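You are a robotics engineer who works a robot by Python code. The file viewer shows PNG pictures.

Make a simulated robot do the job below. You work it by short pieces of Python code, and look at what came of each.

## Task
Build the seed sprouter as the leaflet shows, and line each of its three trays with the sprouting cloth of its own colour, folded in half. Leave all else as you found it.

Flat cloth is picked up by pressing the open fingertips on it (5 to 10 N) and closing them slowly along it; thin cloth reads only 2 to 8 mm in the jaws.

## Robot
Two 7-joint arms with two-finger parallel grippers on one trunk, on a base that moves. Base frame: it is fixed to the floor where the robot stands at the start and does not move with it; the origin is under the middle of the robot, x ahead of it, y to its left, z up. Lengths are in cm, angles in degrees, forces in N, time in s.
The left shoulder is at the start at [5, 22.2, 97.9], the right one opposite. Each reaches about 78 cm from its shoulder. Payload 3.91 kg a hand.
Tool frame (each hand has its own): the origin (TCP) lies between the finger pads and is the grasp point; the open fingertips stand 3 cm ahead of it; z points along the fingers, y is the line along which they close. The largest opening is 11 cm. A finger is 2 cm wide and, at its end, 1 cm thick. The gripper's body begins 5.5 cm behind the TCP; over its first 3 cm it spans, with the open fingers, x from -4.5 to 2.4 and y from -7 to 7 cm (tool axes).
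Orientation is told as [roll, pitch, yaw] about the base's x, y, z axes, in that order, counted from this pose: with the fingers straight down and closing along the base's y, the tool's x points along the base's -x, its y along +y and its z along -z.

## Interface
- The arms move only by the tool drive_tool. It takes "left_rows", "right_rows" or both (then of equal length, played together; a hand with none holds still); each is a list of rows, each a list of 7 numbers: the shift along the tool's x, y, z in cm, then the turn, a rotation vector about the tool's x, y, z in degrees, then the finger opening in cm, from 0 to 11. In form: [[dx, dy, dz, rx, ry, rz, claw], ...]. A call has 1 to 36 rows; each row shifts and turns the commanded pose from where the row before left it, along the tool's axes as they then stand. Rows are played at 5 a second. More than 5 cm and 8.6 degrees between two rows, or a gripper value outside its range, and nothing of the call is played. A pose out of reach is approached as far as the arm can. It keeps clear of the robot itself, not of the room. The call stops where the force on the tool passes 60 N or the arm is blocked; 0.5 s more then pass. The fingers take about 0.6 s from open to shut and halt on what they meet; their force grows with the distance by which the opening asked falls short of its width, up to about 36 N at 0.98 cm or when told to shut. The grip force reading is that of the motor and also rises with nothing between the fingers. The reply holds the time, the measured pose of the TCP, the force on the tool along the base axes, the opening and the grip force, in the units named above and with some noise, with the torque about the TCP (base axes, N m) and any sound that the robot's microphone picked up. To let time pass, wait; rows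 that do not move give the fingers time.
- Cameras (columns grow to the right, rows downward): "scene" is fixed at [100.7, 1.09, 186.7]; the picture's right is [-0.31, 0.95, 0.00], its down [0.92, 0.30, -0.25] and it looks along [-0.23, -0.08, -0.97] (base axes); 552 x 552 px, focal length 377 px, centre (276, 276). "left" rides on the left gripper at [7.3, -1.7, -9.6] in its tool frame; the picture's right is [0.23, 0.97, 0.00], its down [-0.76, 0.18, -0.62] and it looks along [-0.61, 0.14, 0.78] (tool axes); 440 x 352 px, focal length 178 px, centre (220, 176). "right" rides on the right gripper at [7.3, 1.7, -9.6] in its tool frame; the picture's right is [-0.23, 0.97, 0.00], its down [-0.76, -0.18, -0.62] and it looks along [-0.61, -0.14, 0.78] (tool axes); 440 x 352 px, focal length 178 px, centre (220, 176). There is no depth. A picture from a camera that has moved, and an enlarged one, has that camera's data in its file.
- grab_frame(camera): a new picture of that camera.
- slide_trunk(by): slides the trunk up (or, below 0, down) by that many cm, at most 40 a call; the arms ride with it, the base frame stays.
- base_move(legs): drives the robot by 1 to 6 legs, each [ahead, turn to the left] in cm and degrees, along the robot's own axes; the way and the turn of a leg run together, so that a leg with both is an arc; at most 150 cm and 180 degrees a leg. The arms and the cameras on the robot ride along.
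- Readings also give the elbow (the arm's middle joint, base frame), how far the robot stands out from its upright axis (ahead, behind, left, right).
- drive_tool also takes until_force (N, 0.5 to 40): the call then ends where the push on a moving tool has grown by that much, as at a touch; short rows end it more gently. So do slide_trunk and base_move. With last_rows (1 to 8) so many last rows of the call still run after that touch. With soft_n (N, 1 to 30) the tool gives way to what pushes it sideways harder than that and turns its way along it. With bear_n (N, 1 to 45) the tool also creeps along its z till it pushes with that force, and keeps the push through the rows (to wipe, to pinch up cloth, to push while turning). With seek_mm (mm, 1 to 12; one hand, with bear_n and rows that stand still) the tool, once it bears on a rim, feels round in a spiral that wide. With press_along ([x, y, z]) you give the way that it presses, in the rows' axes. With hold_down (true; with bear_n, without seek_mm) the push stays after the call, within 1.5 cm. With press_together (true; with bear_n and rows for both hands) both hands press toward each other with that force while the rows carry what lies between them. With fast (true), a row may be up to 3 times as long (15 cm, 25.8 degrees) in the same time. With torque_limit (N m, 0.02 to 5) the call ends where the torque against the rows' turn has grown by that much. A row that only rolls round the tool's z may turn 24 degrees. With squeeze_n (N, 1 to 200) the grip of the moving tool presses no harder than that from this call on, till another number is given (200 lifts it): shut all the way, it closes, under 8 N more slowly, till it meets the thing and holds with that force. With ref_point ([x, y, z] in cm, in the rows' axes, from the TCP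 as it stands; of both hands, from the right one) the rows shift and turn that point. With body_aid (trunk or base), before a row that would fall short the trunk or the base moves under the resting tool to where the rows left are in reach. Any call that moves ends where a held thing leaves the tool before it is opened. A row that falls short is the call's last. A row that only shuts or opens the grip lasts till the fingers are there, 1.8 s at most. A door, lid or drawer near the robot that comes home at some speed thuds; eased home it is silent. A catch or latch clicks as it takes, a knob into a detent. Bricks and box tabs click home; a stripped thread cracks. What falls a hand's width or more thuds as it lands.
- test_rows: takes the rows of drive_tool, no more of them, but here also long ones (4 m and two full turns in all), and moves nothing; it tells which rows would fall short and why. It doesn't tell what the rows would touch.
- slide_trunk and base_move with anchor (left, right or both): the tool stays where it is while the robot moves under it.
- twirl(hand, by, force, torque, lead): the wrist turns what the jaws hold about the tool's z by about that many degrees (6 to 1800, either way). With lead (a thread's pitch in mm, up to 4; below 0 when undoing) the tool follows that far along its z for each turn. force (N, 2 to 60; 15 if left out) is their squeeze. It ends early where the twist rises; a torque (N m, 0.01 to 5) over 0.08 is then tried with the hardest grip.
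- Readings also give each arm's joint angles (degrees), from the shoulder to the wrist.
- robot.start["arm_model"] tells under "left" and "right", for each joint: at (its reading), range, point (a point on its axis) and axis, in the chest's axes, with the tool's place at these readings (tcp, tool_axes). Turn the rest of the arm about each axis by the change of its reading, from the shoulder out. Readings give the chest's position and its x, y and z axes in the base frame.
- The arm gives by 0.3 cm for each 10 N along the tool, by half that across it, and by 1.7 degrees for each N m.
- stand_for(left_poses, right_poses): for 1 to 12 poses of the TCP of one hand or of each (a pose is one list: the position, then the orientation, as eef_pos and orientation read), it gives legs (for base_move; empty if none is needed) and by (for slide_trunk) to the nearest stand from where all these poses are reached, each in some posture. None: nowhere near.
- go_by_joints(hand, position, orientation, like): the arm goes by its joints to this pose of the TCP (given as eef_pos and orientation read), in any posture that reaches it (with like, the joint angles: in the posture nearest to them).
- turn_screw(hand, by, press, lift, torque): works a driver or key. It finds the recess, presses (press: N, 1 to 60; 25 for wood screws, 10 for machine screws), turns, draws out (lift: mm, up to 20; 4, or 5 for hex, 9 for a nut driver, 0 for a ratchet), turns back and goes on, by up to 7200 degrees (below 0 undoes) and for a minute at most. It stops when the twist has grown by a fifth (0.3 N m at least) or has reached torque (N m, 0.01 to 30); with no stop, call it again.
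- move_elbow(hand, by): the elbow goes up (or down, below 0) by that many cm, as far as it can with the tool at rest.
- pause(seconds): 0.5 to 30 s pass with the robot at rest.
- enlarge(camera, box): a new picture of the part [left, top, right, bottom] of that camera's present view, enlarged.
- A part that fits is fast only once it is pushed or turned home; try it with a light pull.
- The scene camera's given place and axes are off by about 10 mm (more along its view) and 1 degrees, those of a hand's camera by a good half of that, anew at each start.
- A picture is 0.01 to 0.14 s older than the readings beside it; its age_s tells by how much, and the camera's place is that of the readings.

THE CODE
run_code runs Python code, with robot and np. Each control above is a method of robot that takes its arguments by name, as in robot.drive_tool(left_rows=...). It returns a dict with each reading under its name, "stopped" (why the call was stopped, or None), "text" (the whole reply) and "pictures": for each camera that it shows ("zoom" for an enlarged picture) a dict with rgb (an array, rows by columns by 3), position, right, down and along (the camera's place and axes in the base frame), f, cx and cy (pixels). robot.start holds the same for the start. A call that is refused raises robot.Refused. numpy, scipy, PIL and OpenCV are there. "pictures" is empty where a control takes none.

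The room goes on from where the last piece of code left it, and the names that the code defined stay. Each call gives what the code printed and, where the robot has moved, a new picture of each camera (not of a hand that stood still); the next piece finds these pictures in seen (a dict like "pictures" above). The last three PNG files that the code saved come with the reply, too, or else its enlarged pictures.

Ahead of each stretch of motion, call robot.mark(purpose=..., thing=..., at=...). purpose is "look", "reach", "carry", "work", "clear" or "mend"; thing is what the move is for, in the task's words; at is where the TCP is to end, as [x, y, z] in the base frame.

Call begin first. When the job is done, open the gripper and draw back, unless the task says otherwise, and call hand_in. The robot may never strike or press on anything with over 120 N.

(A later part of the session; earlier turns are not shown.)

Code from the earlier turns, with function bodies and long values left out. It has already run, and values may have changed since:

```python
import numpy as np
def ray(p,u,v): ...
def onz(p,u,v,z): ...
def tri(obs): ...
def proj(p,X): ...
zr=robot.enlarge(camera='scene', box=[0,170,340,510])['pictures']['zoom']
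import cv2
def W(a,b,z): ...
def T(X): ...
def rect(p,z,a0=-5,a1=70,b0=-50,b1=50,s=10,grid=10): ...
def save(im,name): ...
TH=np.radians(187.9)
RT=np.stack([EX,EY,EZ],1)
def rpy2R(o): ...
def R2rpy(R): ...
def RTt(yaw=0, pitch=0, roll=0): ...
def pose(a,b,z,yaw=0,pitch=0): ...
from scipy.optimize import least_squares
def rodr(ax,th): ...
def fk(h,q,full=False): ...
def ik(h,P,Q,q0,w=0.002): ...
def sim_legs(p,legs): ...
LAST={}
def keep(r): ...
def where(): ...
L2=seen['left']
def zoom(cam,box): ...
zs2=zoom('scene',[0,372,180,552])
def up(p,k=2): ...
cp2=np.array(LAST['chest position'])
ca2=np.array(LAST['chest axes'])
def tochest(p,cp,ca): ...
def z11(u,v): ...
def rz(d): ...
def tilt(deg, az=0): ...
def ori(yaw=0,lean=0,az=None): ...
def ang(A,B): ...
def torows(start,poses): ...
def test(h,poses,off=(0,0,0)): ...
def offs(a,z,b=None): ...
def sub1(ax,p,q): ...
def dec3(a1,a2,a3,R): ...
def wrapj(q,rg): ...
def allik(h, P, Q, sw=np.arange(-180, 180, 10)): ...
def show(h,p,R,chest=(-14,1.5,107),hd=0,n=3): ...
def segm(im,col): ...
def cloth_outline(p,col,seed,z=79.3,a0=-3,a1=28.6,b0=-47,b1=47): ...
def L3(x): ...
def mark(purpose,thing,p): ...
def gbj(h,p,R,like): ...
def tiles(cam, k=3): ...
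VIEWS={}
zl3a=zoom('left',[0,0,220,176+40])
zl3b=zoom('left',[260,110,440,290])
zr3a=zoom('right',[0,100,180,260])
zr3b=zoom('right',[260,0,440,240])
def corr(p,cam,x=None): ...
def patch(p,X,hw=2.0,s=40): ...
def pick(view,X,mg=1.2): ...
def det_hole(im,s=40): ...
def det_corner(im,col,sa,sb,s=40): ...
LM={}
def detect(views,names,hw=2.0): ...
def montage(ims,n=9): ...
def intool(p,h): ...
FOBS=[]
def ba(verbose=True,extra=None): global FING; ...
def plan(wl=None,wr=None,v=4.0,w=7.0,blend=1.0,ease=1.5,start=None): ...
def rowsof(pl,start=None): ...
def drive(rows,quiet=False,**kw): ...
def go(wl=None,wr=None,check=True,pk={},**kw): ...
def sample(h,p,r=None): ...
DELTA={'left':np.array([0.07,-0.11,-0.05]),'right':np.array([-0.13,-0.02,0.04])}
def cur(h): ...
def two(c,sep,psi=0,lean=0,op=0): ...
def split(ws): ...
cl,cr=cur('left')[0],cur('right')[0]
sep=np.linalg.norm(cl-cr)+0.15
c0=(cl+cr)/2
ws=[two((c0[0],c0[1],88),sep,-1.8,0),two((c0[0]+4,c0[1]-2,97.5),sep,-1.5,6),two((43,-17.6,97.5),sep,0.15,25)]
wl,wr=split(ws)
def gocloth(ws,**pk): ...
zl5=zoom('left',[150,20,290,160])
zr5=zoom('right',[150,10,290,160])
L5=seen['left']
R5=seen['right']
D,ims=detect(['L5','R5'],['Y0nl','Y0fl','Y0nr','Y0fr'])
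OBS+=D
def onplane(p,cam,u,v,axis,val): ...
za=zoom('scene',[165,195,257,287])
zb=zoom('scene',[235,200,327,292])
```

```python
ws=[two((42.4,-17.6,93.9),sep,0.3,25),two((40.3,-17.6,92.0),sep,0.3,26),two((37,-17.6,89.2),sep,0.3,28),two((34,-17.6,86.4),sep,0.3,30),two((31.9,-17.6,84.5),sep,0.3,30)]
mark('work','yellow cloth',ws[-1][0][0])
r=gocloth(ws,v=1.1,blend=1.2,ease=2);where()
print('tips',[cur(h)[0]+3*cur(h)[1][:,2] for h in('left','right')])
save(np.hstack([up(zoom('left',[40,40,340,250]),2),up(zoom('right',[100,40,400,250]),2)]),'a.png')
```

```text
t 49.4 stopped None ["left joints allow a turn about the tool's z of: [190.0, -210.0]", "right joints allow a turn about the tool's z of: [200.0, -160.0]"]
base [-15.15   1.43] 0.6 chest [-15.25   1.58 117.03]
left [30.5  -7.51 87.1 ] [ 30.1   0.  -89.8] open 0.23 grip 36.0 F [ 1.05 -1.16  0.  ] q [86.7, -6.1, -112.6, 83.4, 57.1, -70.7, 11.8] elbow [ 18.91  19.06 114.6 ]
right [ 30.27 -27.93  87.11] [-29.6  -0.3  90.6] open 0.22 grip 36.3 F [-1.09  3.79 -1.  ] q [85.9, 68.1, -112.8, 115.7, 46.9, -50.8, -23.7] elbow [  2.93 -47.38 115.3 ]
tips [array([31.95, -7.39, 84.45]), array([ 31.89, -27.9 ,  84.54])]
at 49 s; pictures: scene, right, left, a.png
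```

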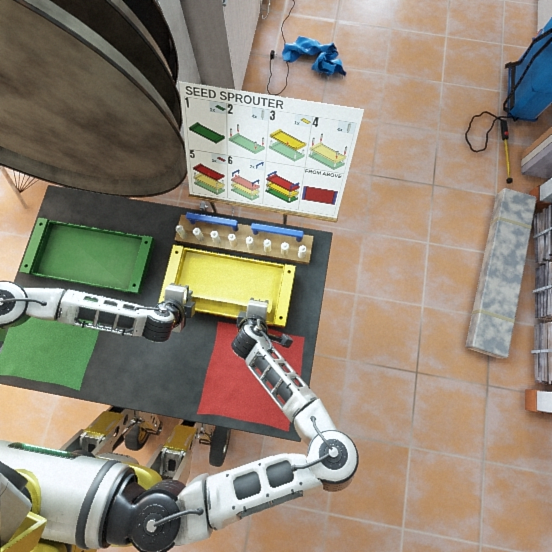

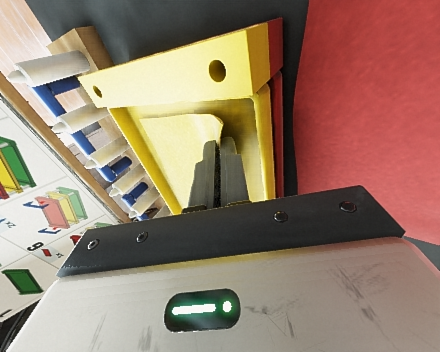

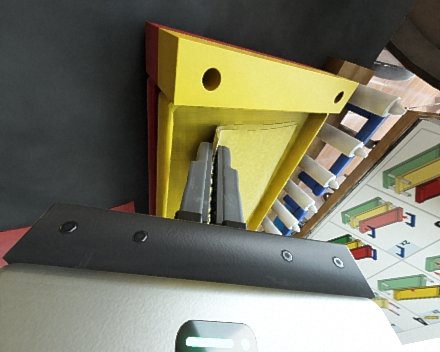

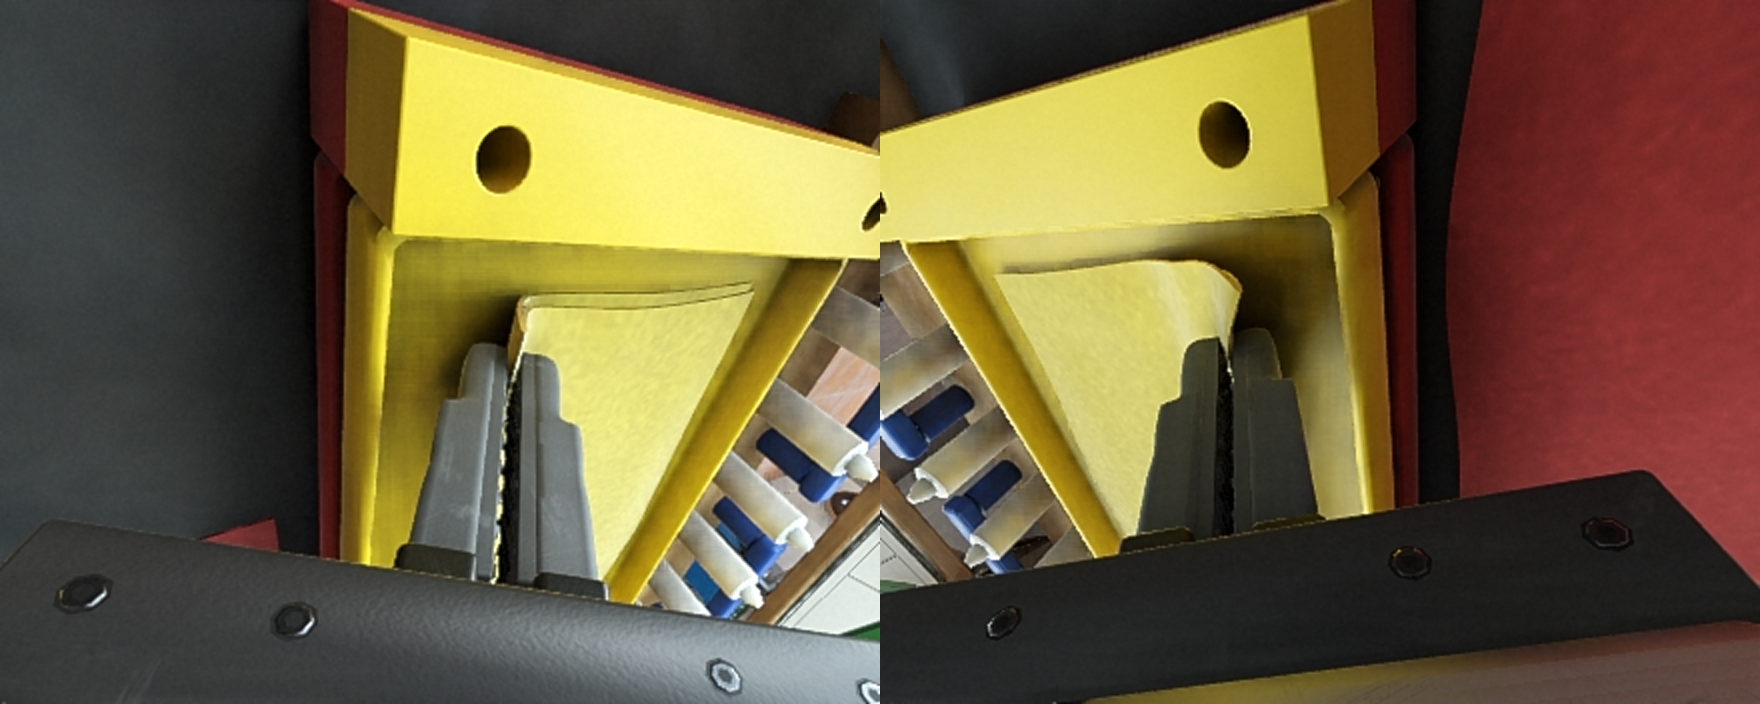

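```python
zl6=zoom('left',[40,40,340,250]);zr6=zoom('right',[100,40,400,250])
print(onplane(zl6,'left',753/2,288/2,2,83.3),onplane(zr6,'right',(995-880)/2,274/2,2,83.3))
VIEWS['L6']=('left',[zoom('left',[170,40,260,112]),zoom('left',[295,65,385,137])]);VIEWS['R6']=('right',[zoom('right',[170,35,260,107]),zoom('right',[55,60,145,132])])
D,ims=detect(['L6','R6'],['Y0nl','Y0fl','Y0nr','Y0fr']);save(montage(ims),'c.png')
cp=np.array(LAST['chest position']);ca=np.array(LAST['chest axes'])
A=tochest(corr(zl3a,'left'),cp,ca);B=tochest(corr(zr3b,'right'),cp,ca)
def mirror(p):
    q=dict(p)
    for k in('position','right','down','along'): q[k]=np.array(p[k])*[1,-1,1]
    return q
print('belly mark',tri([(A,36/1.6,287/1.6),(B,(1312-704)/1.6,347/1.6)]),tri([(A,86/1.6,382/1.6),(B,(1354-704)/1.6,262/1.6)]))
Bs=tochest(corr(zs2,'scene'),cp2,ca2)
for nm,uvA,uvS in [('plate end L inner',(194,149),(478,440)),('cover top',(168,143),(450,442)),('cover top outer',(133,3),(345,420))]:
    X,res=tri([(A,uvA[0]/1.6,uvA[1]/1.6),(Bs,uvS[0]/1.5,uvS[1]/1.5)]);print(nm,X,X[2]+117,res)
for u,v in [(124,340),(100,250),(60,190),(70,425),(30,460),(75,540)]:
    o,d=ray(A,u/1.6,v/1.6);print((u,v),[(o+d*(y-o[1])/d[1]).round(1).tolist() for y in(5,0,-5,-12)])
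print('table edge',onplane(zl3a,'left',222/1.6,5/1.6,2,79.7),onplane(zr3b,'right',(1168-704)/1.6,5/1.6,2,79.7))
```

```text
[42.57 -5.19 83.3 ] [ 42.63 -30.11  83.3 ]
belly mark (array([  2.56,   2.66, -36.52]), array([0.27, 0.27])) (array([  2.16,  -3.35, -36.66]), array([0.09, 0.09]))
plate end L inner [  4.     7.92 -49.53] 67.46616873216878 [0.21 0.21]
cover top [  4.43   8.55 -46.67] 70.33115389408385 [0.25 0.25]
cover top outer [  4.71  15.11 -46.47] 70.53075758144277 [0.08 0.08]
(124, 340) [[12.6, 5.0, -29.1], [5.3, 0.0, -36.8], [-1.9, -5.0, -44.5], [-12.1, -12.0, -55.3]]
(100, 250) [[5.8, 5.0, -37.2], [-4.5, 0.0, -48.5], [-14.8, -5.0, -59.8], [-29.2, -12.0, -75.7]]
(60, 190) [[-2.3, 5.0, -45.0], [-16.2, 0.0, -59.9], [-30.0, -5.0, -74.7], [-49.4, -12.0, -95.5]]
(70, 425) [[14.8, 5.0, -23.7], [8.5, 0.0, -29.0], [2.2, -5.0, -34.3], [-6.6, -12.0, -41.8]]
(30, 460) [[15.1, 5.0, -22.0], [8.9, 0.0, -26.5], [2.7, -5.0, -31.1], [-5.9, -12.0, -37.6]]
(75, 540) [[18.1, 5.0, -19.5], [13.4, 0.0, -22.9], [8.6, -5.0, -26.4], [1.9, -12.0, -31.3]]
table edge [-0.9  17.76 79.7 ] [ -0.76 -16.89  79.7 ]
at 49 s; pictures: c.png
```

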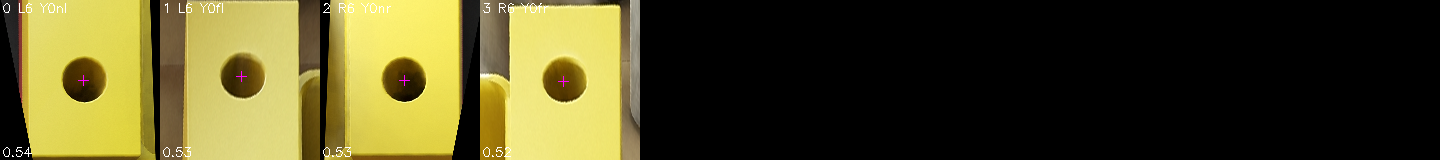

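```python
def det_hole(im,s=40,_old=det_hole if 'det_hole0' not in globals() else det_hole0):
    x,y,rad,con=_old(im,s)
    from scipy.ndimage import map_coordinates
    g=cv2.GaussianBlur(im.astype(np.float32).max(2),(0,0),1.0)
    for it in range(2):
        th=np.linspace(0,2*np.pi,72,endpoint=False);rr=np.arange(0.3*s,0.75*s,0.25)
        pr=map_coordinates(g,[y+np.sin(th)[:,None]*rr,x+np.cos(th)[:,None]*rr],order=1,mode='nearest')
        k=np.gradient(pr,axis=1).argmax(1);px=x+np.cos(th)*rr[k];py=y+np.sin(th)*rr[k]
        sol=least_squares(lambda c:np.hypot(px-c[0],py-c[1])-c[2],[x,y,0.53*s],loss='cauchy',f_scale=0.7);x,y,r=sol.x
    det_hole.rms=np.median(np.abs(sol.fun))/s
    return x,y,r/s,con
det_hole0=det_hole.__defaults__[1]
def redo(obs):
    out=[]
    for v,n,p,uv in obs:
        if n[0] in 'GYR' and '_' not in n:
            X=LM[n];pc=corr(p,VIEWS[v][0]);x,y,rad,con=det_hole(patch(pc,X));uv=proj(pc,W(X[0]+2-y/40,X[1]+2-x/40,X[2]))
        out.append((v,n,p,uv))
    return out
LM['G0fl']=np.array([44.8,40.9,82.7])
OBS=redo(OBS+D)
def flat(d):
    r=[]
    for t in('G0','Y0'):
        ks=[k for k in d if k.startswith(t)];zm=np.mean([d[k][2] for k in ks]);r+=[(d[k][2]-zm)/0.02 for k in ks]
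    return r
sd=ba(extra=flat)
for n in sd:
    if not n.startswith('yellow'): print(n,LM[n],sd[n])
def base(): 
    x,y,h=LAST['robot x, y, heading'];return T([x,y,0]),(h-np.degrees(TH)+180)%360-180
def before_turn(w,deg):
    c,_=base();Q=rz(-deg);return (c+Q@(np.array(w[0])-c),Q@w[1],w[2])
def release(lean,psi=0):
    # open with the lower finger staying, then back out along the fingers
    out={}
    for h in('left','right'):
        P,R,_=cur(h);n=rz(psi)@np.array([np.cos(np.radians(lean)),0,np.sin(np.radians(lean))]);z=R[:,2]
        out[h]=[(P+n*0.25,R,0),(P+n*0.55,R,0.9),(P+n*0.8,R,1.6),(P+n*0.9,R,2.0),(P+n*0.9-z*0.5,R,2.0),(P+n*0.9-z*1.5,R,2.0),(P+n*0.9-z*3,R,2.0)]
    return out
rel=release(30)
TURN=21.4
gl=before_turn(((13.4,39.8,94),ori(-91),5),TURN);gr=before_turn(((13.8,19.2,94),ori(89),5),TURN)
st={h:rel[h][-1] for h in rel}
mid={h:(st[h][0]+np.array([-2,0,5.]),st[h][1],2.6) for h in st}
pl=plan([mid['left'],gl],[mid['right'],gr],start=st,v=[2.5,4],ease=1.5,blend=1.5)
rows=rowsof({h:rel[h]+pl[h] for h in rel});print(len(rows['left_rows']));t=robot.test_rows(**rows)['text'];print(t)
if 'every row' in t:
    mark('clear','yellow cloth',gl[0]);r=drive(rows)
    if not r['stopped']:
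        mark('reach','green cloth',(13.4,39.8,94));r=keep(robot.base_move(legs=[[0,TURN]]));print(r['stopped'],r['time'])
where()
save(up(zoom('scene',[150,220,310,340]),1.5),'a.png')
```

```text
left [ 0.58 -0.36 -0.05 -0.33 -0.05 -0.57] +- [0.04 0.06 0.08 0.11 0.1  0.08]
right [-0.06  0.23 -0.39  0.13  0.03  0.18] +- [0.03 0.06 0.08 0.11 0.1  0.07]
scene [-0.13 -0.36 -0.27 -0.42 -0.28 -0.45] +- [0.34 0.47 0.24 0.25 0.19 0.08]
fing [0.97 0.03 3.01] res [-0.2 -0.3 -0.2  0.2 -0.4  0.   0.2  0.2 -0.4 -0.3  0.2 -0.7 -0.1  0.5
 -0.1  0.2]
rms 0.222754425768575 []
G0fl [44.74 41.05 82.71] [0.12 0.15 0.11]
G0fr [44.89  8.94 82.71] [0.09 0.08 0.11]
G0nl [31.73 41.01 82.71] [0.1  0.11 0.11]
G0nr [31.88  8.84 82.71] [0.06 0.05 0.1 ]
Y0fl [42.81 -1.57 85.7 ] [0.06 0.04 0.09]
Y0fr [ 42.98 -33.69  85.69] [0.07 0.05 0.09]
Y0nl [29.79 -1.62 85.69] [0.05 0.04 0.09]
Y0nr [ 29.99 -33.75  85.7 ] [0.06 0.05 0.09]
green_fl [25.84 42.13 79.77] [0.16 0.36 0.52]
green_fr [26.45 17.07 79.86] [0.07 0.05 0.13]
green_nl [ 0.56 43.47 77.1 ] [0.12 0.11 0.07]
green_nr [ 1.17 16.79 79.95] [0.08 0.06 0.17]
red_fl [ 26.38 -16.19  79.85] [0.06 0.04 0.12]
red_fr [ 26.5  -41.16  79.95] [0.1  0.11 0.22]
red_nl [  1.14 -16.09  79.97] [0.06 0.09 0.21]
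red_nr [  1.28 -41.01  80.05] [0.06 0.07 0.22]
20
every row is in reach
t 53.9 stopped None ["left joints allow a turn about the tool's z of: [110.0, -230.0]", "right joints allow a turn about the tool's z of: [140.0, -200.0]"]
stopped in leg 1: the robot was blocked (the scanner: something stands in the base's way); the commanded pose is now the measured one 59.1
base [-15.33   1.84] 17.8 chest [-15.26   1.58 116.76]
left [16.11 37.69 94.08] [ -0.1  -0.1 -95.1] open 4.86 grip 0.0 F [ 0.31 -0.65  0.2 ] q [101.2, 56.9, -111.0, 111.6, 91.6, -77.0, -59.5] elbow [ -7.85  52.45 119.5 ]
right [14.99 17.24 93.75] [-0.4  0.1 84.7] open 4.99 grip 0.1 F [-1.92 -0.74  0.2 ] q [87.9, 5.3, -95.5, 101.6, 86.5, -85.1, 29.7] elbow [ 24.93  -9.64 115.5 ]
at 59 s; pictures: scene, right, left, a.png
```

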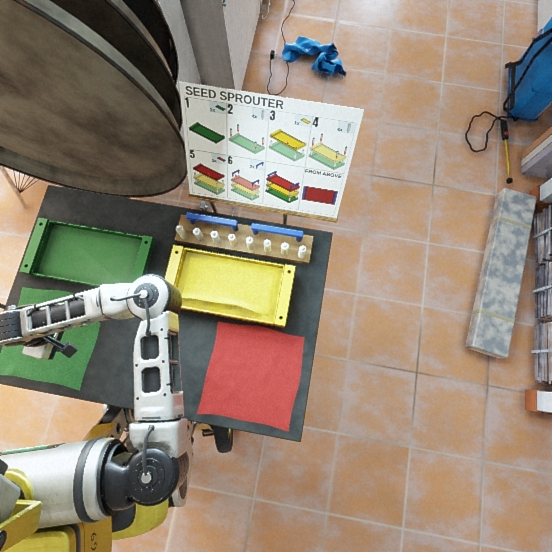

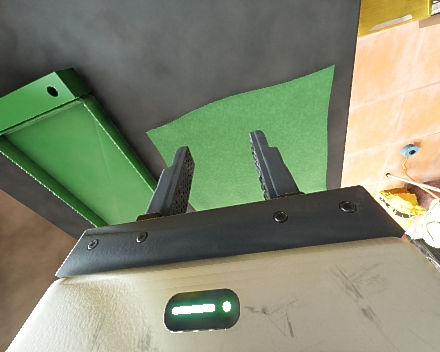

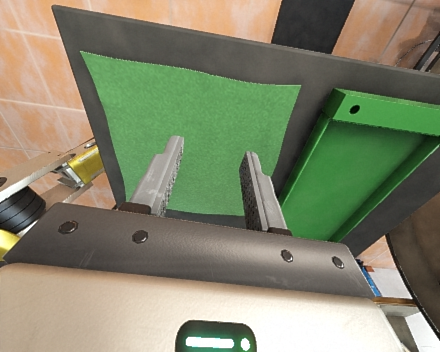

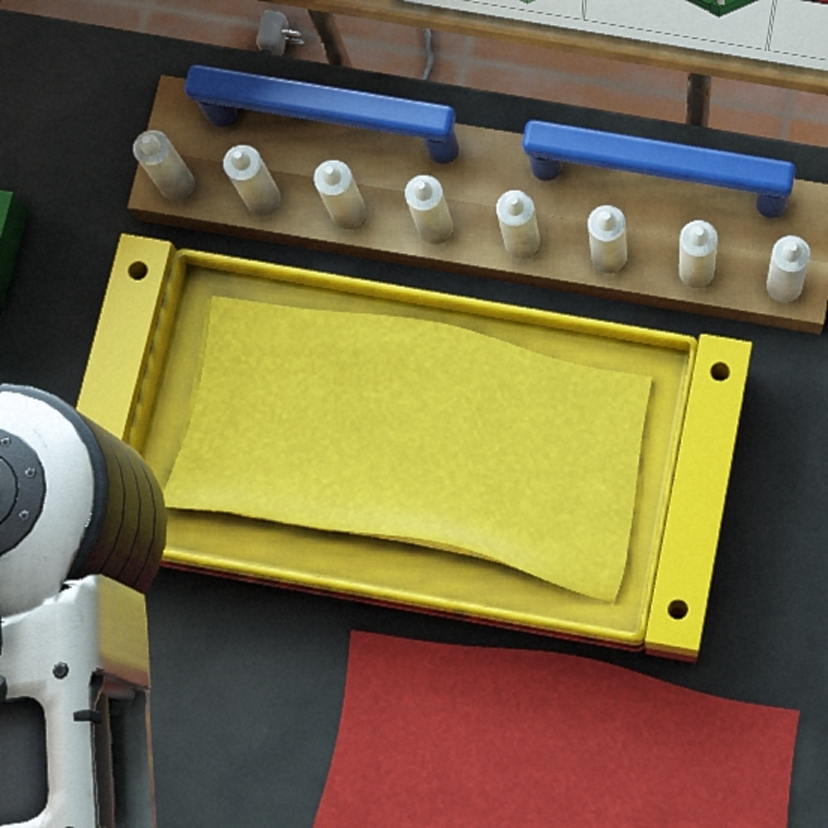

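```python
print(r['text'])
zy=zoom('scene',[155,235,305,335])
save(rect(corr(zy,'scene'),83.4,26,47,-37,2,s=25,grid=2),'a.png')
L7=seen['left'];R7=seen['right']
VIEWS['L7']=('left',[zoom('left',b) for b in([40,10,160,106],[270,50,390,146],[100,160,300,260])]);VIEWS['R7']=('right',[zoom('right',b) for b in([10,50,130,146],[110,90,230,186],[280,20,400,116])])
LM['green_nl']=np.array([0.9,42.1,79.9])
D,ims=detect(['L7','R7'],['green_nl','green_fl','green_nr','green_fr','G0nl','G0nr']);save(montage(ims),'c.png')
save(np.hstack([up(zoom('left',[0,90,170,270]),1.7),up(zoom('right',[290,0,440,130]),1.7)]),'b.png')
```

```text
time: 59.1
left_eef_pos: [111.04, -71.17, 94.08]
left_orientation: [-0.1, -0.1, 92.8]
left_contact_force: [-0.4, 0.6, 0.2]
left_wrist_torque: [-0.09, 0.0, -0.01]
left_opening: 4.86
left_finger_force: 0.0
left_joint angles: [101.2, 56.9, -111.0, 111.6, 91.6, -77.0, -59.5]
left_elbow: [136.8, -82.5, 119.5]
right_eef_pos: [109.34, -50.76, 93.75]
right_orientation: [-0.4, 0.1, -87.4]
right_contact_force: [1.8, 1.0, 0.2]
right_wrist_torque: [-0.11, 0.33, 0.04]
right_opening: 4.99
right_finger_force: 0.1
right_joint angles: [87.9, 5.3, -95.5, 101.6, 86.5, -85.1, 29.7]
right_elbow: [95.8, -25.5, 115.5]
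trunk travel left (down, up): [-41.0, 7.3]
robot x, y, heading: [137.25, -31.34, -154.3]
stands out: [47.0, 29.0, 53.0, 29.0]
chest position: [137.15, -31.09, 116.76]
chest axes: [[-0.9009, -0.4339, 0.0], [0.4339, -0.9009, 0.0], [0.0, 0.0, 1.0]]
stops so far: 1
stopped in leg 1: the robot was blocked (the scanner: something stands in the base's way); the commanded pose is now the measured one
at 59 s; pictures: a.png, c.png, b.png
```

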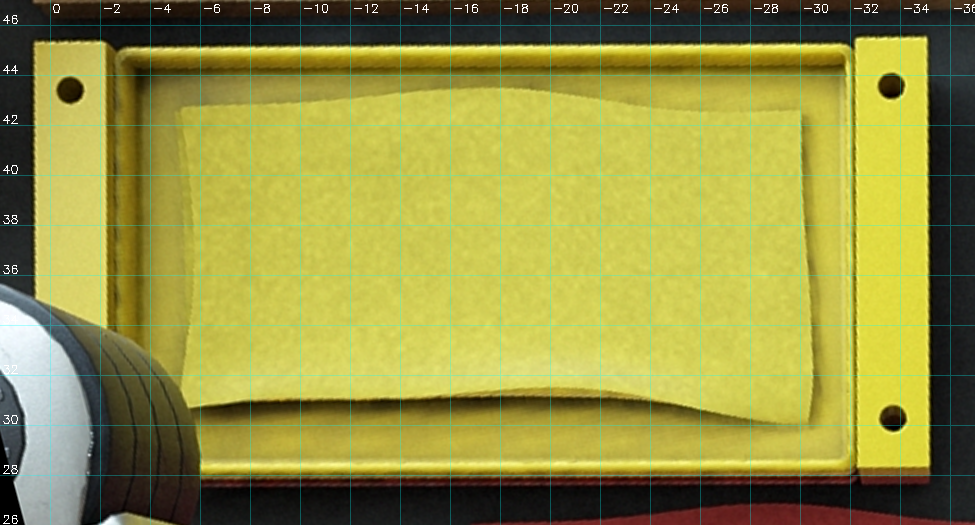

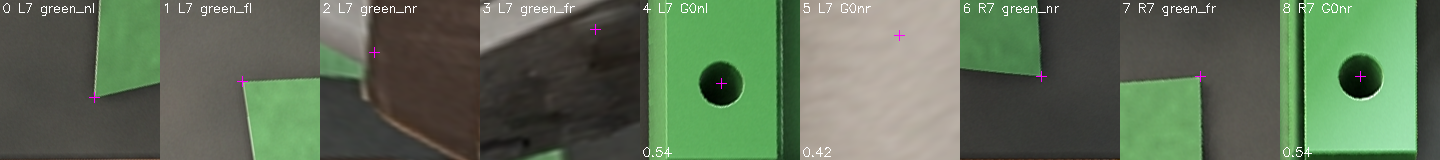

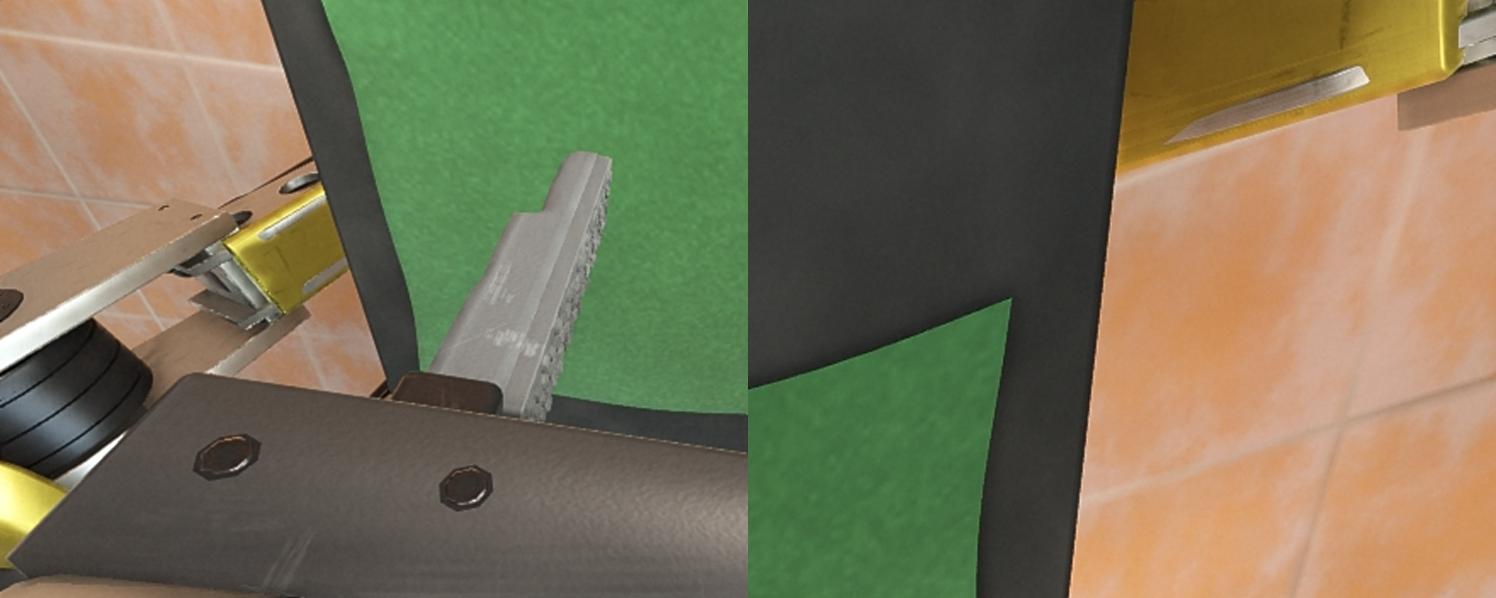

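```python
OBS+=[D[i] for i in(0,1,4,6,7,8)]
sd=ba(extra=flat)
for n in sd:
    if n.startswith(('green','G0')): print(n,LM[n],sd[n])
for nm,p in(('S',corr(zr,'scene')),('L2',corr(L2,'left'))):
    c,cs,(A,B)=cloth_outline(p,'green',(15,29),z=79.9);print(nm,c,cs.round(1).tolist())
    for b in(19,24,29.5,35,40): m=np.abs(B-b)<0.3;print('  b',b,A[m].min().round(2),A[m].max().round(2),((A[m].min()+A[m].max())/2).round(2))
    m=np.abs(A-13.7)<0.3;print('  mid',B[m].min(),B[m].max())
C=T(LAST['chest position']);hd=base()[1]
for c,l in[((13.6,29.5,80),0),((16,29,97),6),((44.5,25,94),28),((44.4,25,91),28),((33.8,25,81.5),30)]:
    w=two(c,20.6,0,l);show('left',w[0][0].round(1),w[0][1],C,hd);show('right',w[1][0].round(1),w[1][1],C,hd)
```

```text
left [ 0.57 -0.36 -0.05 -0.33 -0.01 -0.55] +- [0.03 0.06 0.07 0.1  0.1  0.08]
right [-0.06  0.23 -0.39  0.13  0.05  0.19] +- [0.03 0.06 0.07 0.1  0.09 0.06]
scene [-0.14 -0.3  -0.28 -0.38 -0.28 -0.46] +- [0.32 0.45 0.23 0.24 0.18 0.07]
fing [0.97 0.03 3.01] res [-0.2 -0.2 -0.3  0.2 -0.4  0.   0.2  0.2 -0.4 -0.3  0.2 -0.6 -0.2  0.5
 -0.1  0.2]
rms 0.23410685431605985 []
G0fl [44.72 41.06 82.73] [0.1  0.13 0.1 ]
G0fr [44.88  8.95 82.72] [0.08 0.07 0.1 ]
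G0nl [31.7  41.   82.73] [0.07 0.07 0.1 ]
G0nr [31.88  8.85 82.73] [0.05 0.04 0.1 ]
green_fl [25.83 42.08 79.86] [0.08 0.07 0.15]
green_fr [26.45 17.08 79.86] [0.06 0.04 0.12]
green_nl [ 0.58 41.74 79.95] [0.1  0.08 0.16]
green_nr [ 1.16 16.79 79.9 ] [0.07 0.05 0.15]
S [ 14.04  28.98 633.29] [[1.1, 39.6], [1.2, 16.6], [26.4, 17.0], [26.0, 42.0]]
  b 19 1.2 26.5 13.85
  b 24 1.55 26.6 14.08
  b 29.5 1.3 27.05 14.18
  b 35 1.45 26.5 13.98
  b 40 1.3 26.15 13.73
  mid 16.0 41.85
L2 [ 13.98  29.12 646.01] [[0.9, 41.8], [1.4, 16.7], [26.7, 17.4], [25.6, 42.1]]
  b 19 1.15 26.7 13.93
  b 24 1.5 26.75 14.12
  b 29.5 1.35 27.2 14.28
  b 35 1.45 26.7 14.08
  b 40 0.8 26.15 13.48
  mid 16.05 41.9
left [13.6 39.8 83. ] d=37.6
   q6 1 sw 40 .. 140 10 best 100 [  77.   60. -103.  108. -104.   69.  123.] mg 44 elb [-10.  53. 113.]
   q6 -1 sw 40 .. 140 10 best 100 [  77.   60. -103.  108.   76.  -69.  -57.] mg 44 elb [-10.  53. 113.]
right [13.6 19.2 83. ] d=43.6
   q6 1 sw 20 .. 140 11 best 110 [  89.   -6. -118.   92.  -92.   62. -154.] mg 17 elb [ 23.  -5. 115.]
   q6 -1 sw 20 .. 140 13 best 70 [ 62.   1. -90.  92.  62. -90.  18.] mg 24 elb [ 21.  -9. 103.]
left [ 15.7  39.3 100. ] d=34.5
   q6 1 sw 60 .. 140 11 best 100 [ 113.   63. -113.  116.  -85.   78.  123.] mg 34 elb [-11.  53. 122.]
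   q6 -1 sw 60 .. 140 11 best 100 [ 113.   63. -113.  116.   95.  -78.  -57.] mg 34 elb [-11.  53. 122.]
right [ 15.7  18.7 100. ] d=40.7
   q6 1 sw 70 .. 150 9 best 90 [  92.    2.  -88.  100.  -93.   94. -155.] mg 17 elb [ 24.  -8. 118.]
   q6 -1 sw 70 .. 170 11 best 100 [100.   2. -95. 100.  93. -87.  25.] mg 25 elb [ 24.  -8. 122.]
left [43.1 35.3 96.6] d=52.8
   q6 1 sw -30 .. 140 14 best 90 [  87.   24.  -90.   60. -102.   60.  111.] mg 47 elb [  6.  42. 115.]
   q6 -1 sw -30 .. 140 18 best 90 [ 87.  24. -90.  60.  78. -60. -69.] mg 47 elb [  6.  42. 115.]
right [43.1 14.7 96.6] d=50.2
   q6 1 sw 0 .. 90 7 best 60 [  70.    8.  -64.   70. -144.   94.  158.] mg 14 elb [ 24. -12. 107.]
   q6 -1 sw 0 .. 150 16 best 90 [ 87.  12. -92.  70.  60. -81. -10.] mg 34 elb [ 26. -13. 115.]
left [43.  35.3 93.6] d=52.9
   q6 1 sw -30 .. 140 14 best 90 [  83.   23.  -91.   59. -103.   58.  111.] mg 46 elb [  6.  42. 114.]
   q6 -1 sw -30 .. 140 18 best 90 [ 83.  23. -91.  59.  77. -58. -69.] mg 46 elb [  6.  42. 114.]
right [43.  14.7 93.6] d=50.4
   q6 1 sw -10 .. 90 8 best 60 [  67.    8.  -65.   69. -146.   91.  159.] mg 13 elb [ 23. -12. 106.]
   q6 -1 sw -10 .. 150 17 best 90 [ 84.  11. -93.  69.  58. -78.  -9.] mg 34 elb [ 25. -13. 113.]
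left [32.3 35.3 84.1] d=44.6
   q6 1 sw 20 .. 130 12 best 90 [  69.   41.  -91.   89. -125.   51.  131.] mg 39 elb [ -2.  48. 108.]
   q6 -1 sw -30 .. 130 17 best 80 [ 60.  41. -78.  89.  51. -57. -54.] mg 58 elb [ -3.  48. 105.]
right [32.3 14.7 84.1] d=45.1
   q6 1 sw -10 .. 140 10 best 120 [  93.    3. -126.   87. -118.   64. -153.] mg 19 elb [ 25.  -9. 117.]
   q6 -1 sw -10 .. 140 16 best 90 [  74.   11. -102.   87.   45.  -81.   14.] mg 34 elb [ 24. -13. 108.]
at 59 s; pictures: none, as the robot has not moved
```

```python
PINCH=[[0,0,0,0,0,0,5]]*4+[[0,0,0,0,0,0,float(o)] for o in np.linspace(4.6,0,12)]+[[0,0,0,0,0,0,0]]*2
mark('reach','green cloth',(13.45,39.6,83))
r=go([((13.55,39.5,85.5),ori(-89.2),5),((13.45,39.6,83.6),ori(-88.9),5)],[((13.85,18.8,85.5),ori(90.8),5),((13.8,18.9,83.6),ori(91.1),5)],pk=dict(v=2.5));where()
print(cur('left')[0],cur('right')[0])
mark('work','green cloth',(13.45,39.6,83))
r=drive(dict(left_rows=PINCH,right_rows=PINCH),bear_n=7);where()
```

```text
t 60.8 stopped None ["left joints allow a turn about the tool's z of: [120.0, -220.0]", "right joints allow a turn about the tool's z of: [180.0, -190.0]", 'stops so far: 1']
base [-15.33   1.84] 17.8 chest [-15.26   1.58 116.73]
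left [13.51 39.5  83.66] [  0.   -0.1 -89. ] open 4.86 grip 0.2 F [-0.51  1.38  1.3 ] q [89.8, 58.5, -117.8, 109.3, 80.0, -63.7, -53.7] elbow [ -8.52  52.75 115.7 ]
right [13.64 18.9  83.49] [ 0.2  0.1 91.1] open 4.99 grip 0.0 F [-0.84  1.93 -0.3 ] q [77.0, 0.0, -104.3, 92.7, 76.3, -76.8, 22.6] elbow [ 23.22  -7.39 109.6 ]
[13.46 39.62 83.61] [13.77 18.9  83.53]
t 66.8 stopped None ["left joints allow a turn about the tool's z of: [120.0, -220.0]", "right joints allow a turn about the tool's z of: [180.0, -190.0]", 'stops so far: 1']
base [-15.33   1.84] 17.8 chest [-15.32   1.53 116.73]
left [13.57 39.46 83.15] [  0.2  -0.1 -88.8] open 0.23 grip 35.8 F [0.56 0.43 4.6 ] q [88.7, 58.2, -117.6, 108.7, 79.4, -63.1, -53.4] elbow [ -8.42  52.73 115.4 ]
right [13.61 18.94 83.04] [ 0.2  0.  91.3] open 0.23 grip 36.3 F [-3.08  2.55  7.4 ] q [76.3, -0.1, -104.4, 92.2, 75.6, -76.4, 22.2] elbow [ 23.12  -7.37 109.2 ]
at 67 s; pictures: scene, right, left
```

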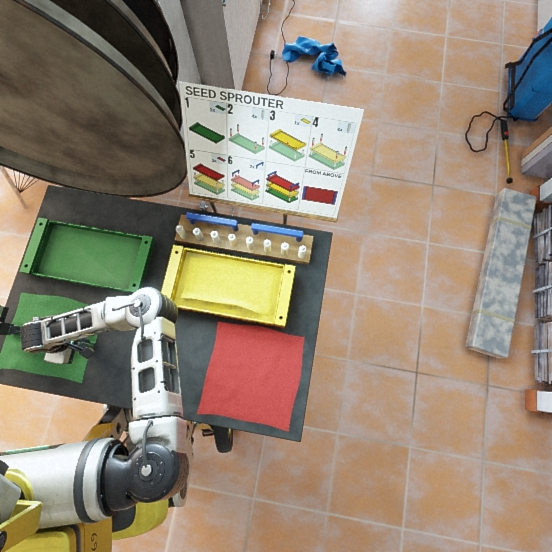

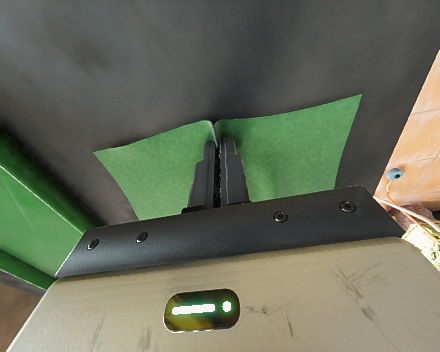

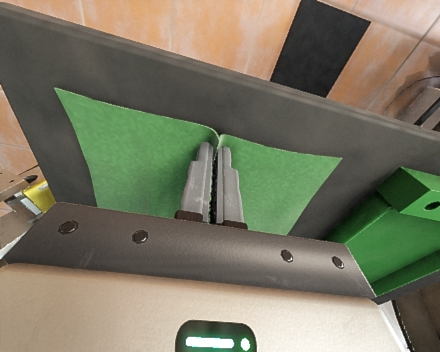

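```python
def carry_lay(tc,zf,psi0,psi1,thing,lift=None):
    # tc: tray centre (a,b); zf: height of the tray's underside
    cl,cr=cur('left')[0],cur('right')[0];sep=np.linalg.norm(cl-cr)+0.15;c0=(cl+cr)/2
    a,b=tc;zc=zf+14.9
    ws=[two((c0[0],c0[1],88),sep,psi0,0),two((c0[0]+4,c0[1]+0.12*(b-c0[1]),zc),sep,psi0,6),two((a+6.4,b,zc),sep,psi1,25)]
    mark('carry',thing,ws[-1][0][0])
    r=gocloth(ws,v=[2,2.5,2.5],blend=1.5,ease=2.5)
    ok=not r['stopped'] and min(LAST['left_opening'],LAST['right_opening'])>0.15
    print('tips',[cur(h)[0]+3*cur(h)[1][:,2] for h in('left','right')],LAST['left_opening'],LAST['right_opening'])
    if not ok: return
    ws=[two((a+6.0,b,zf+11.2),sep,psi1,25),two((a+3.9,b,zf+9.3),sep,psi1,26),two((a+0.6,b,zf+6.5),sep,psi1,28),two((a-2.4,b,zf+3.7),sep,psi1,30),two((a-4.5,b,zf+1.7),sep,psi1,30)]
    mark('work',thing,ws[-1][0][0])
    r=gocloth(ws,v=1.1,blend=1.2,ease=2)
    print('tips',[cur(h)[0]+3*cur(h)[1][:,2] for h in('left','right')])
carry_lay((38.3,24.93),79.72,1.1,0.25,'green cloth');where()
save(np.hstack([up(zoom('left',[40,40,340,250]),2),up(zoom('right',[100,40,400,250]),2)]),'a.png')
```

```text
t 71.5 stopped None ["left joints allow a turn about the tool's z of: [100.0, -240.0]", "right joints allow a turn about the tool's z of: [190.0, -160.0]", 'stops so far: 1']
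tips [array([44.63, 35.23, 94.29]), array([44.79, 14.41, 94.36])] 0.23 0.23
t 75.9 stopped None ["left joints allow a turn about the tool's z of: [150.0, -290.0]", "right joints allow a turn about the tool's z of: [210.0, -200.0]", 'stops so far: 1']
tips [array([33.82, 35.27, 81.37]), array([33.8 , 14.49, 81.33])]
base [-15.33   1.84] 17.8 chest [-15.25   1.58 116.85]
left [32.38 35.15 84.02] [ 29.8   0.  -89.7] open 0.23 grip 36.3 F [ 0.98 -0.94  1.3 ] q [83.6, 38.5, -112.2, 88.5, 60.0, -41.3, -39.7] elbow [  0.51  47.96 113.4 ]
right [32.17 14.48 83.89] [-30.    0.1  90.3] open 0.23 grip 36.9 F [-0.4   2.18 -1.  ] q [80.7, 9.6, -110.2, 87.7, 50.3, -75.6, 18.7] elbow [ 24.99 -12.08 111.4 ]
at 76 s; pictures: scene, right, left, a.png
```

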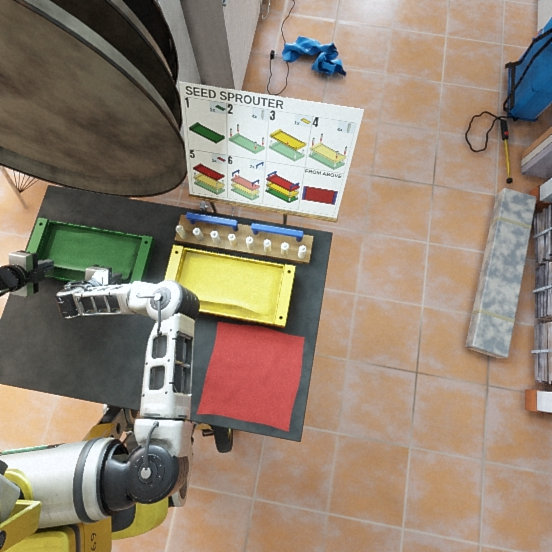

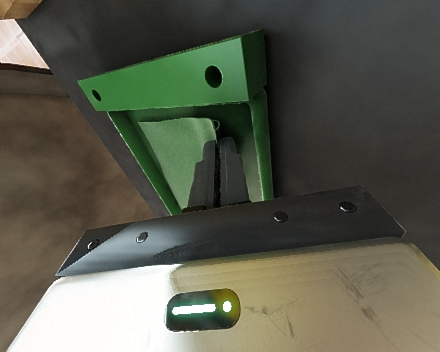

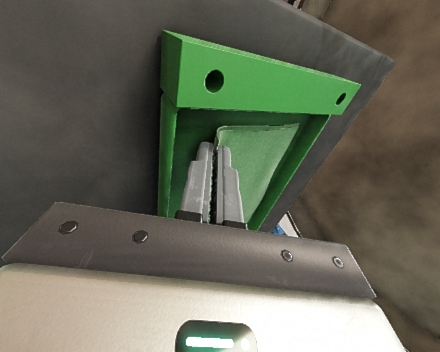

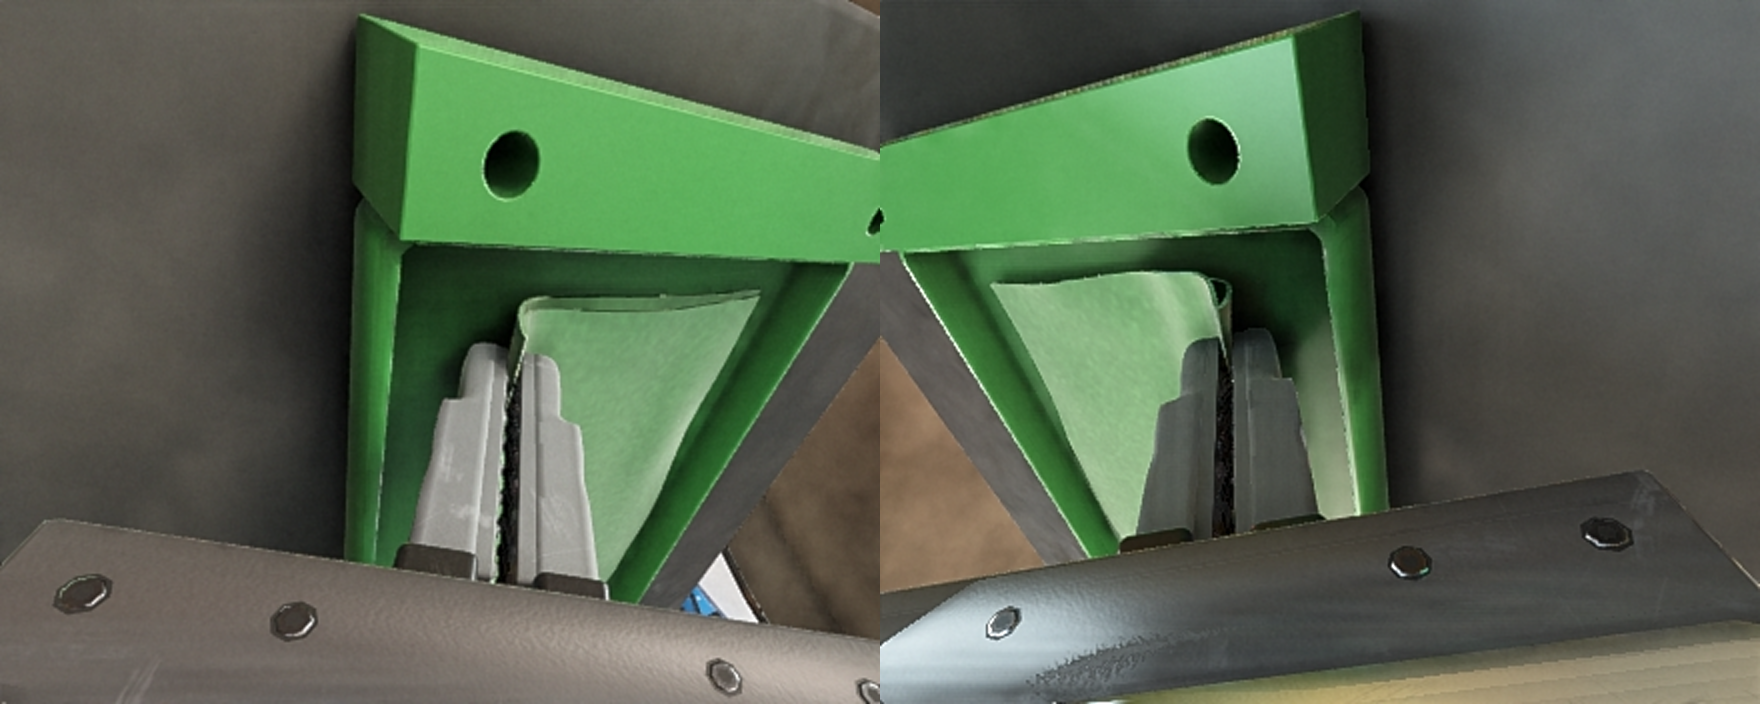

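```python
VIEWS['L8']=('left',[zoom('left',[170,40,260,112]),zoom('left',[295,65,385,137])]);VIEWS['R8']=('right',[zoom('right',[170,35,260,107]),zoom('right',[55,60,145,132])])
D,ims=detect(['L8','R8'],['G0nl','G0fl','G0nr','G0fr']);print([(d[0],d[1]) for d in D])
OBS+=[d for d in D if (d[0]=='L8')==(d[1][-1]=='l')];sd=ba(extra=flat)
za2=zoom('scene',[165,195,257,287]);zb2=zoom('scene',[235,200,327,292])
cL5=corr(zl5,'left');cR5=corr(zr5,'right');cA=corr(za,'scene');cB=corr(zb,'scene')
tips={}
tips[1]=tri([(cL5,521/2,447/2),(cA,277/1.5,314/1.5)]);tips[6]=tri([(cR5,316/2,356/2),(cB,450/1.5,401/1.5)]);tips[7]=tri([(cR5,239/2,108/2),(cB,611/1.5,428/1.5)])
tips[0]=tri([(cL5,589/2,211/2),(corr(zr3a,'right'),131/2.2,640/2.2),(corr(zl3b,'left'),843/2.2,553/2.2)])
for k in sorted(tips): print(k,T(tips[k][0]),tips[k][1])
zt=np.mean([T(t[0])[2] for t in tips.values()])
for k,p,u,v in[(1,cA,277,314),(2,cA,436,341),(3,cA,597,367),(4,cA,757,394),(4,cB,130,347),(6,cB,450,401),(7,cB,611,428)]: print(k,T(onz(p,u/1.5,v/1.5,zt)))
def overlay(p,segs,k=2,col=(255,0,255)):
    im=up(p,k).copy()
    for s in segs:
        uv=np.array([proj(p,W(*x)) for x in s])*k-0.5
        cv2.polylines(im,[np.round(uv*16).astype(np.int32)],False,col,1,cv2.LINE_AA,4)
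    return im
def circ(c,r): return [(c[0]+r*np.cos(t),c[1]+r*np.sin(t),c[2]) for t in np.linspace(0,2*np.pi,40)]
def box(a0,a1,b0,b1,z): return [(a0,b0,z),(a1,b0,z),(a1,b1,z),(a0,b1,z),(a0,b0,z)]
segs=[]
for k in tips:
    t=T(tips[k][0]);segs+=[circ((t[0],t[1],t[2]-1.3),1.0),circ((t[0],t[1],82.2),1.0)]
save(np.hstack([overlay(cL5,segs),overlay(cR5,segs)]),'a.png');save(montage(ims),'c.png')
```

```text
[('L8', 'G0nl'), ('L8', 'G0fl'), ('R8', 'G0nr'), ('R8', 'G0fr')]
left [ 0.58 -0.33 -0.08 -0.35 -0.03 -0.52] +- [0.03 0.06 0.07 0.1  0.09 0.07]
right [-0.05  0.25 -0.43  0.12  0.02  0.2 ] +- [0.03 0.06 0.07 0.1  0.08 0.06]
scene [-0.13 -0.29 -0.3  -0.39 -0.28 -0.42] +- [0.31 0.39 0.22 0.21 0.17 0.06]
fing [0.97 0.03 2.97] res [-0.3 -0.2 -0.3  0.3 -0.4 -0.1  0.2  0.1 -0.5 -0.3  0.2 -0.7 -0.3  0.5
 -0.2  0.1]
rms 0.23671223647298492 []
0 [49.25 -1.35 88.96] [0.09 0.08 0.04]
1 [49.19 -6.28 89.07] [0.01 0.01]
6 [ 49.54 -31.31  88.91] [0.05 0.05]
7 [ 49.44 -36.3   89.21] [0.09 0.09]
1 [49.21 -6.27 89.04]
2 [ 49.23 -11.26  89.04]
3 [ 49.3  -16.29  89.04]
4 [ 49.33 -21.28  89.04]
4 [ 49.41 -21.36  89.04]
6 [ 49.47 -31.26  89.04]
7 [ 49.51 -36.21  89.04]
at 76 s; pictures: a.png, c.png
```

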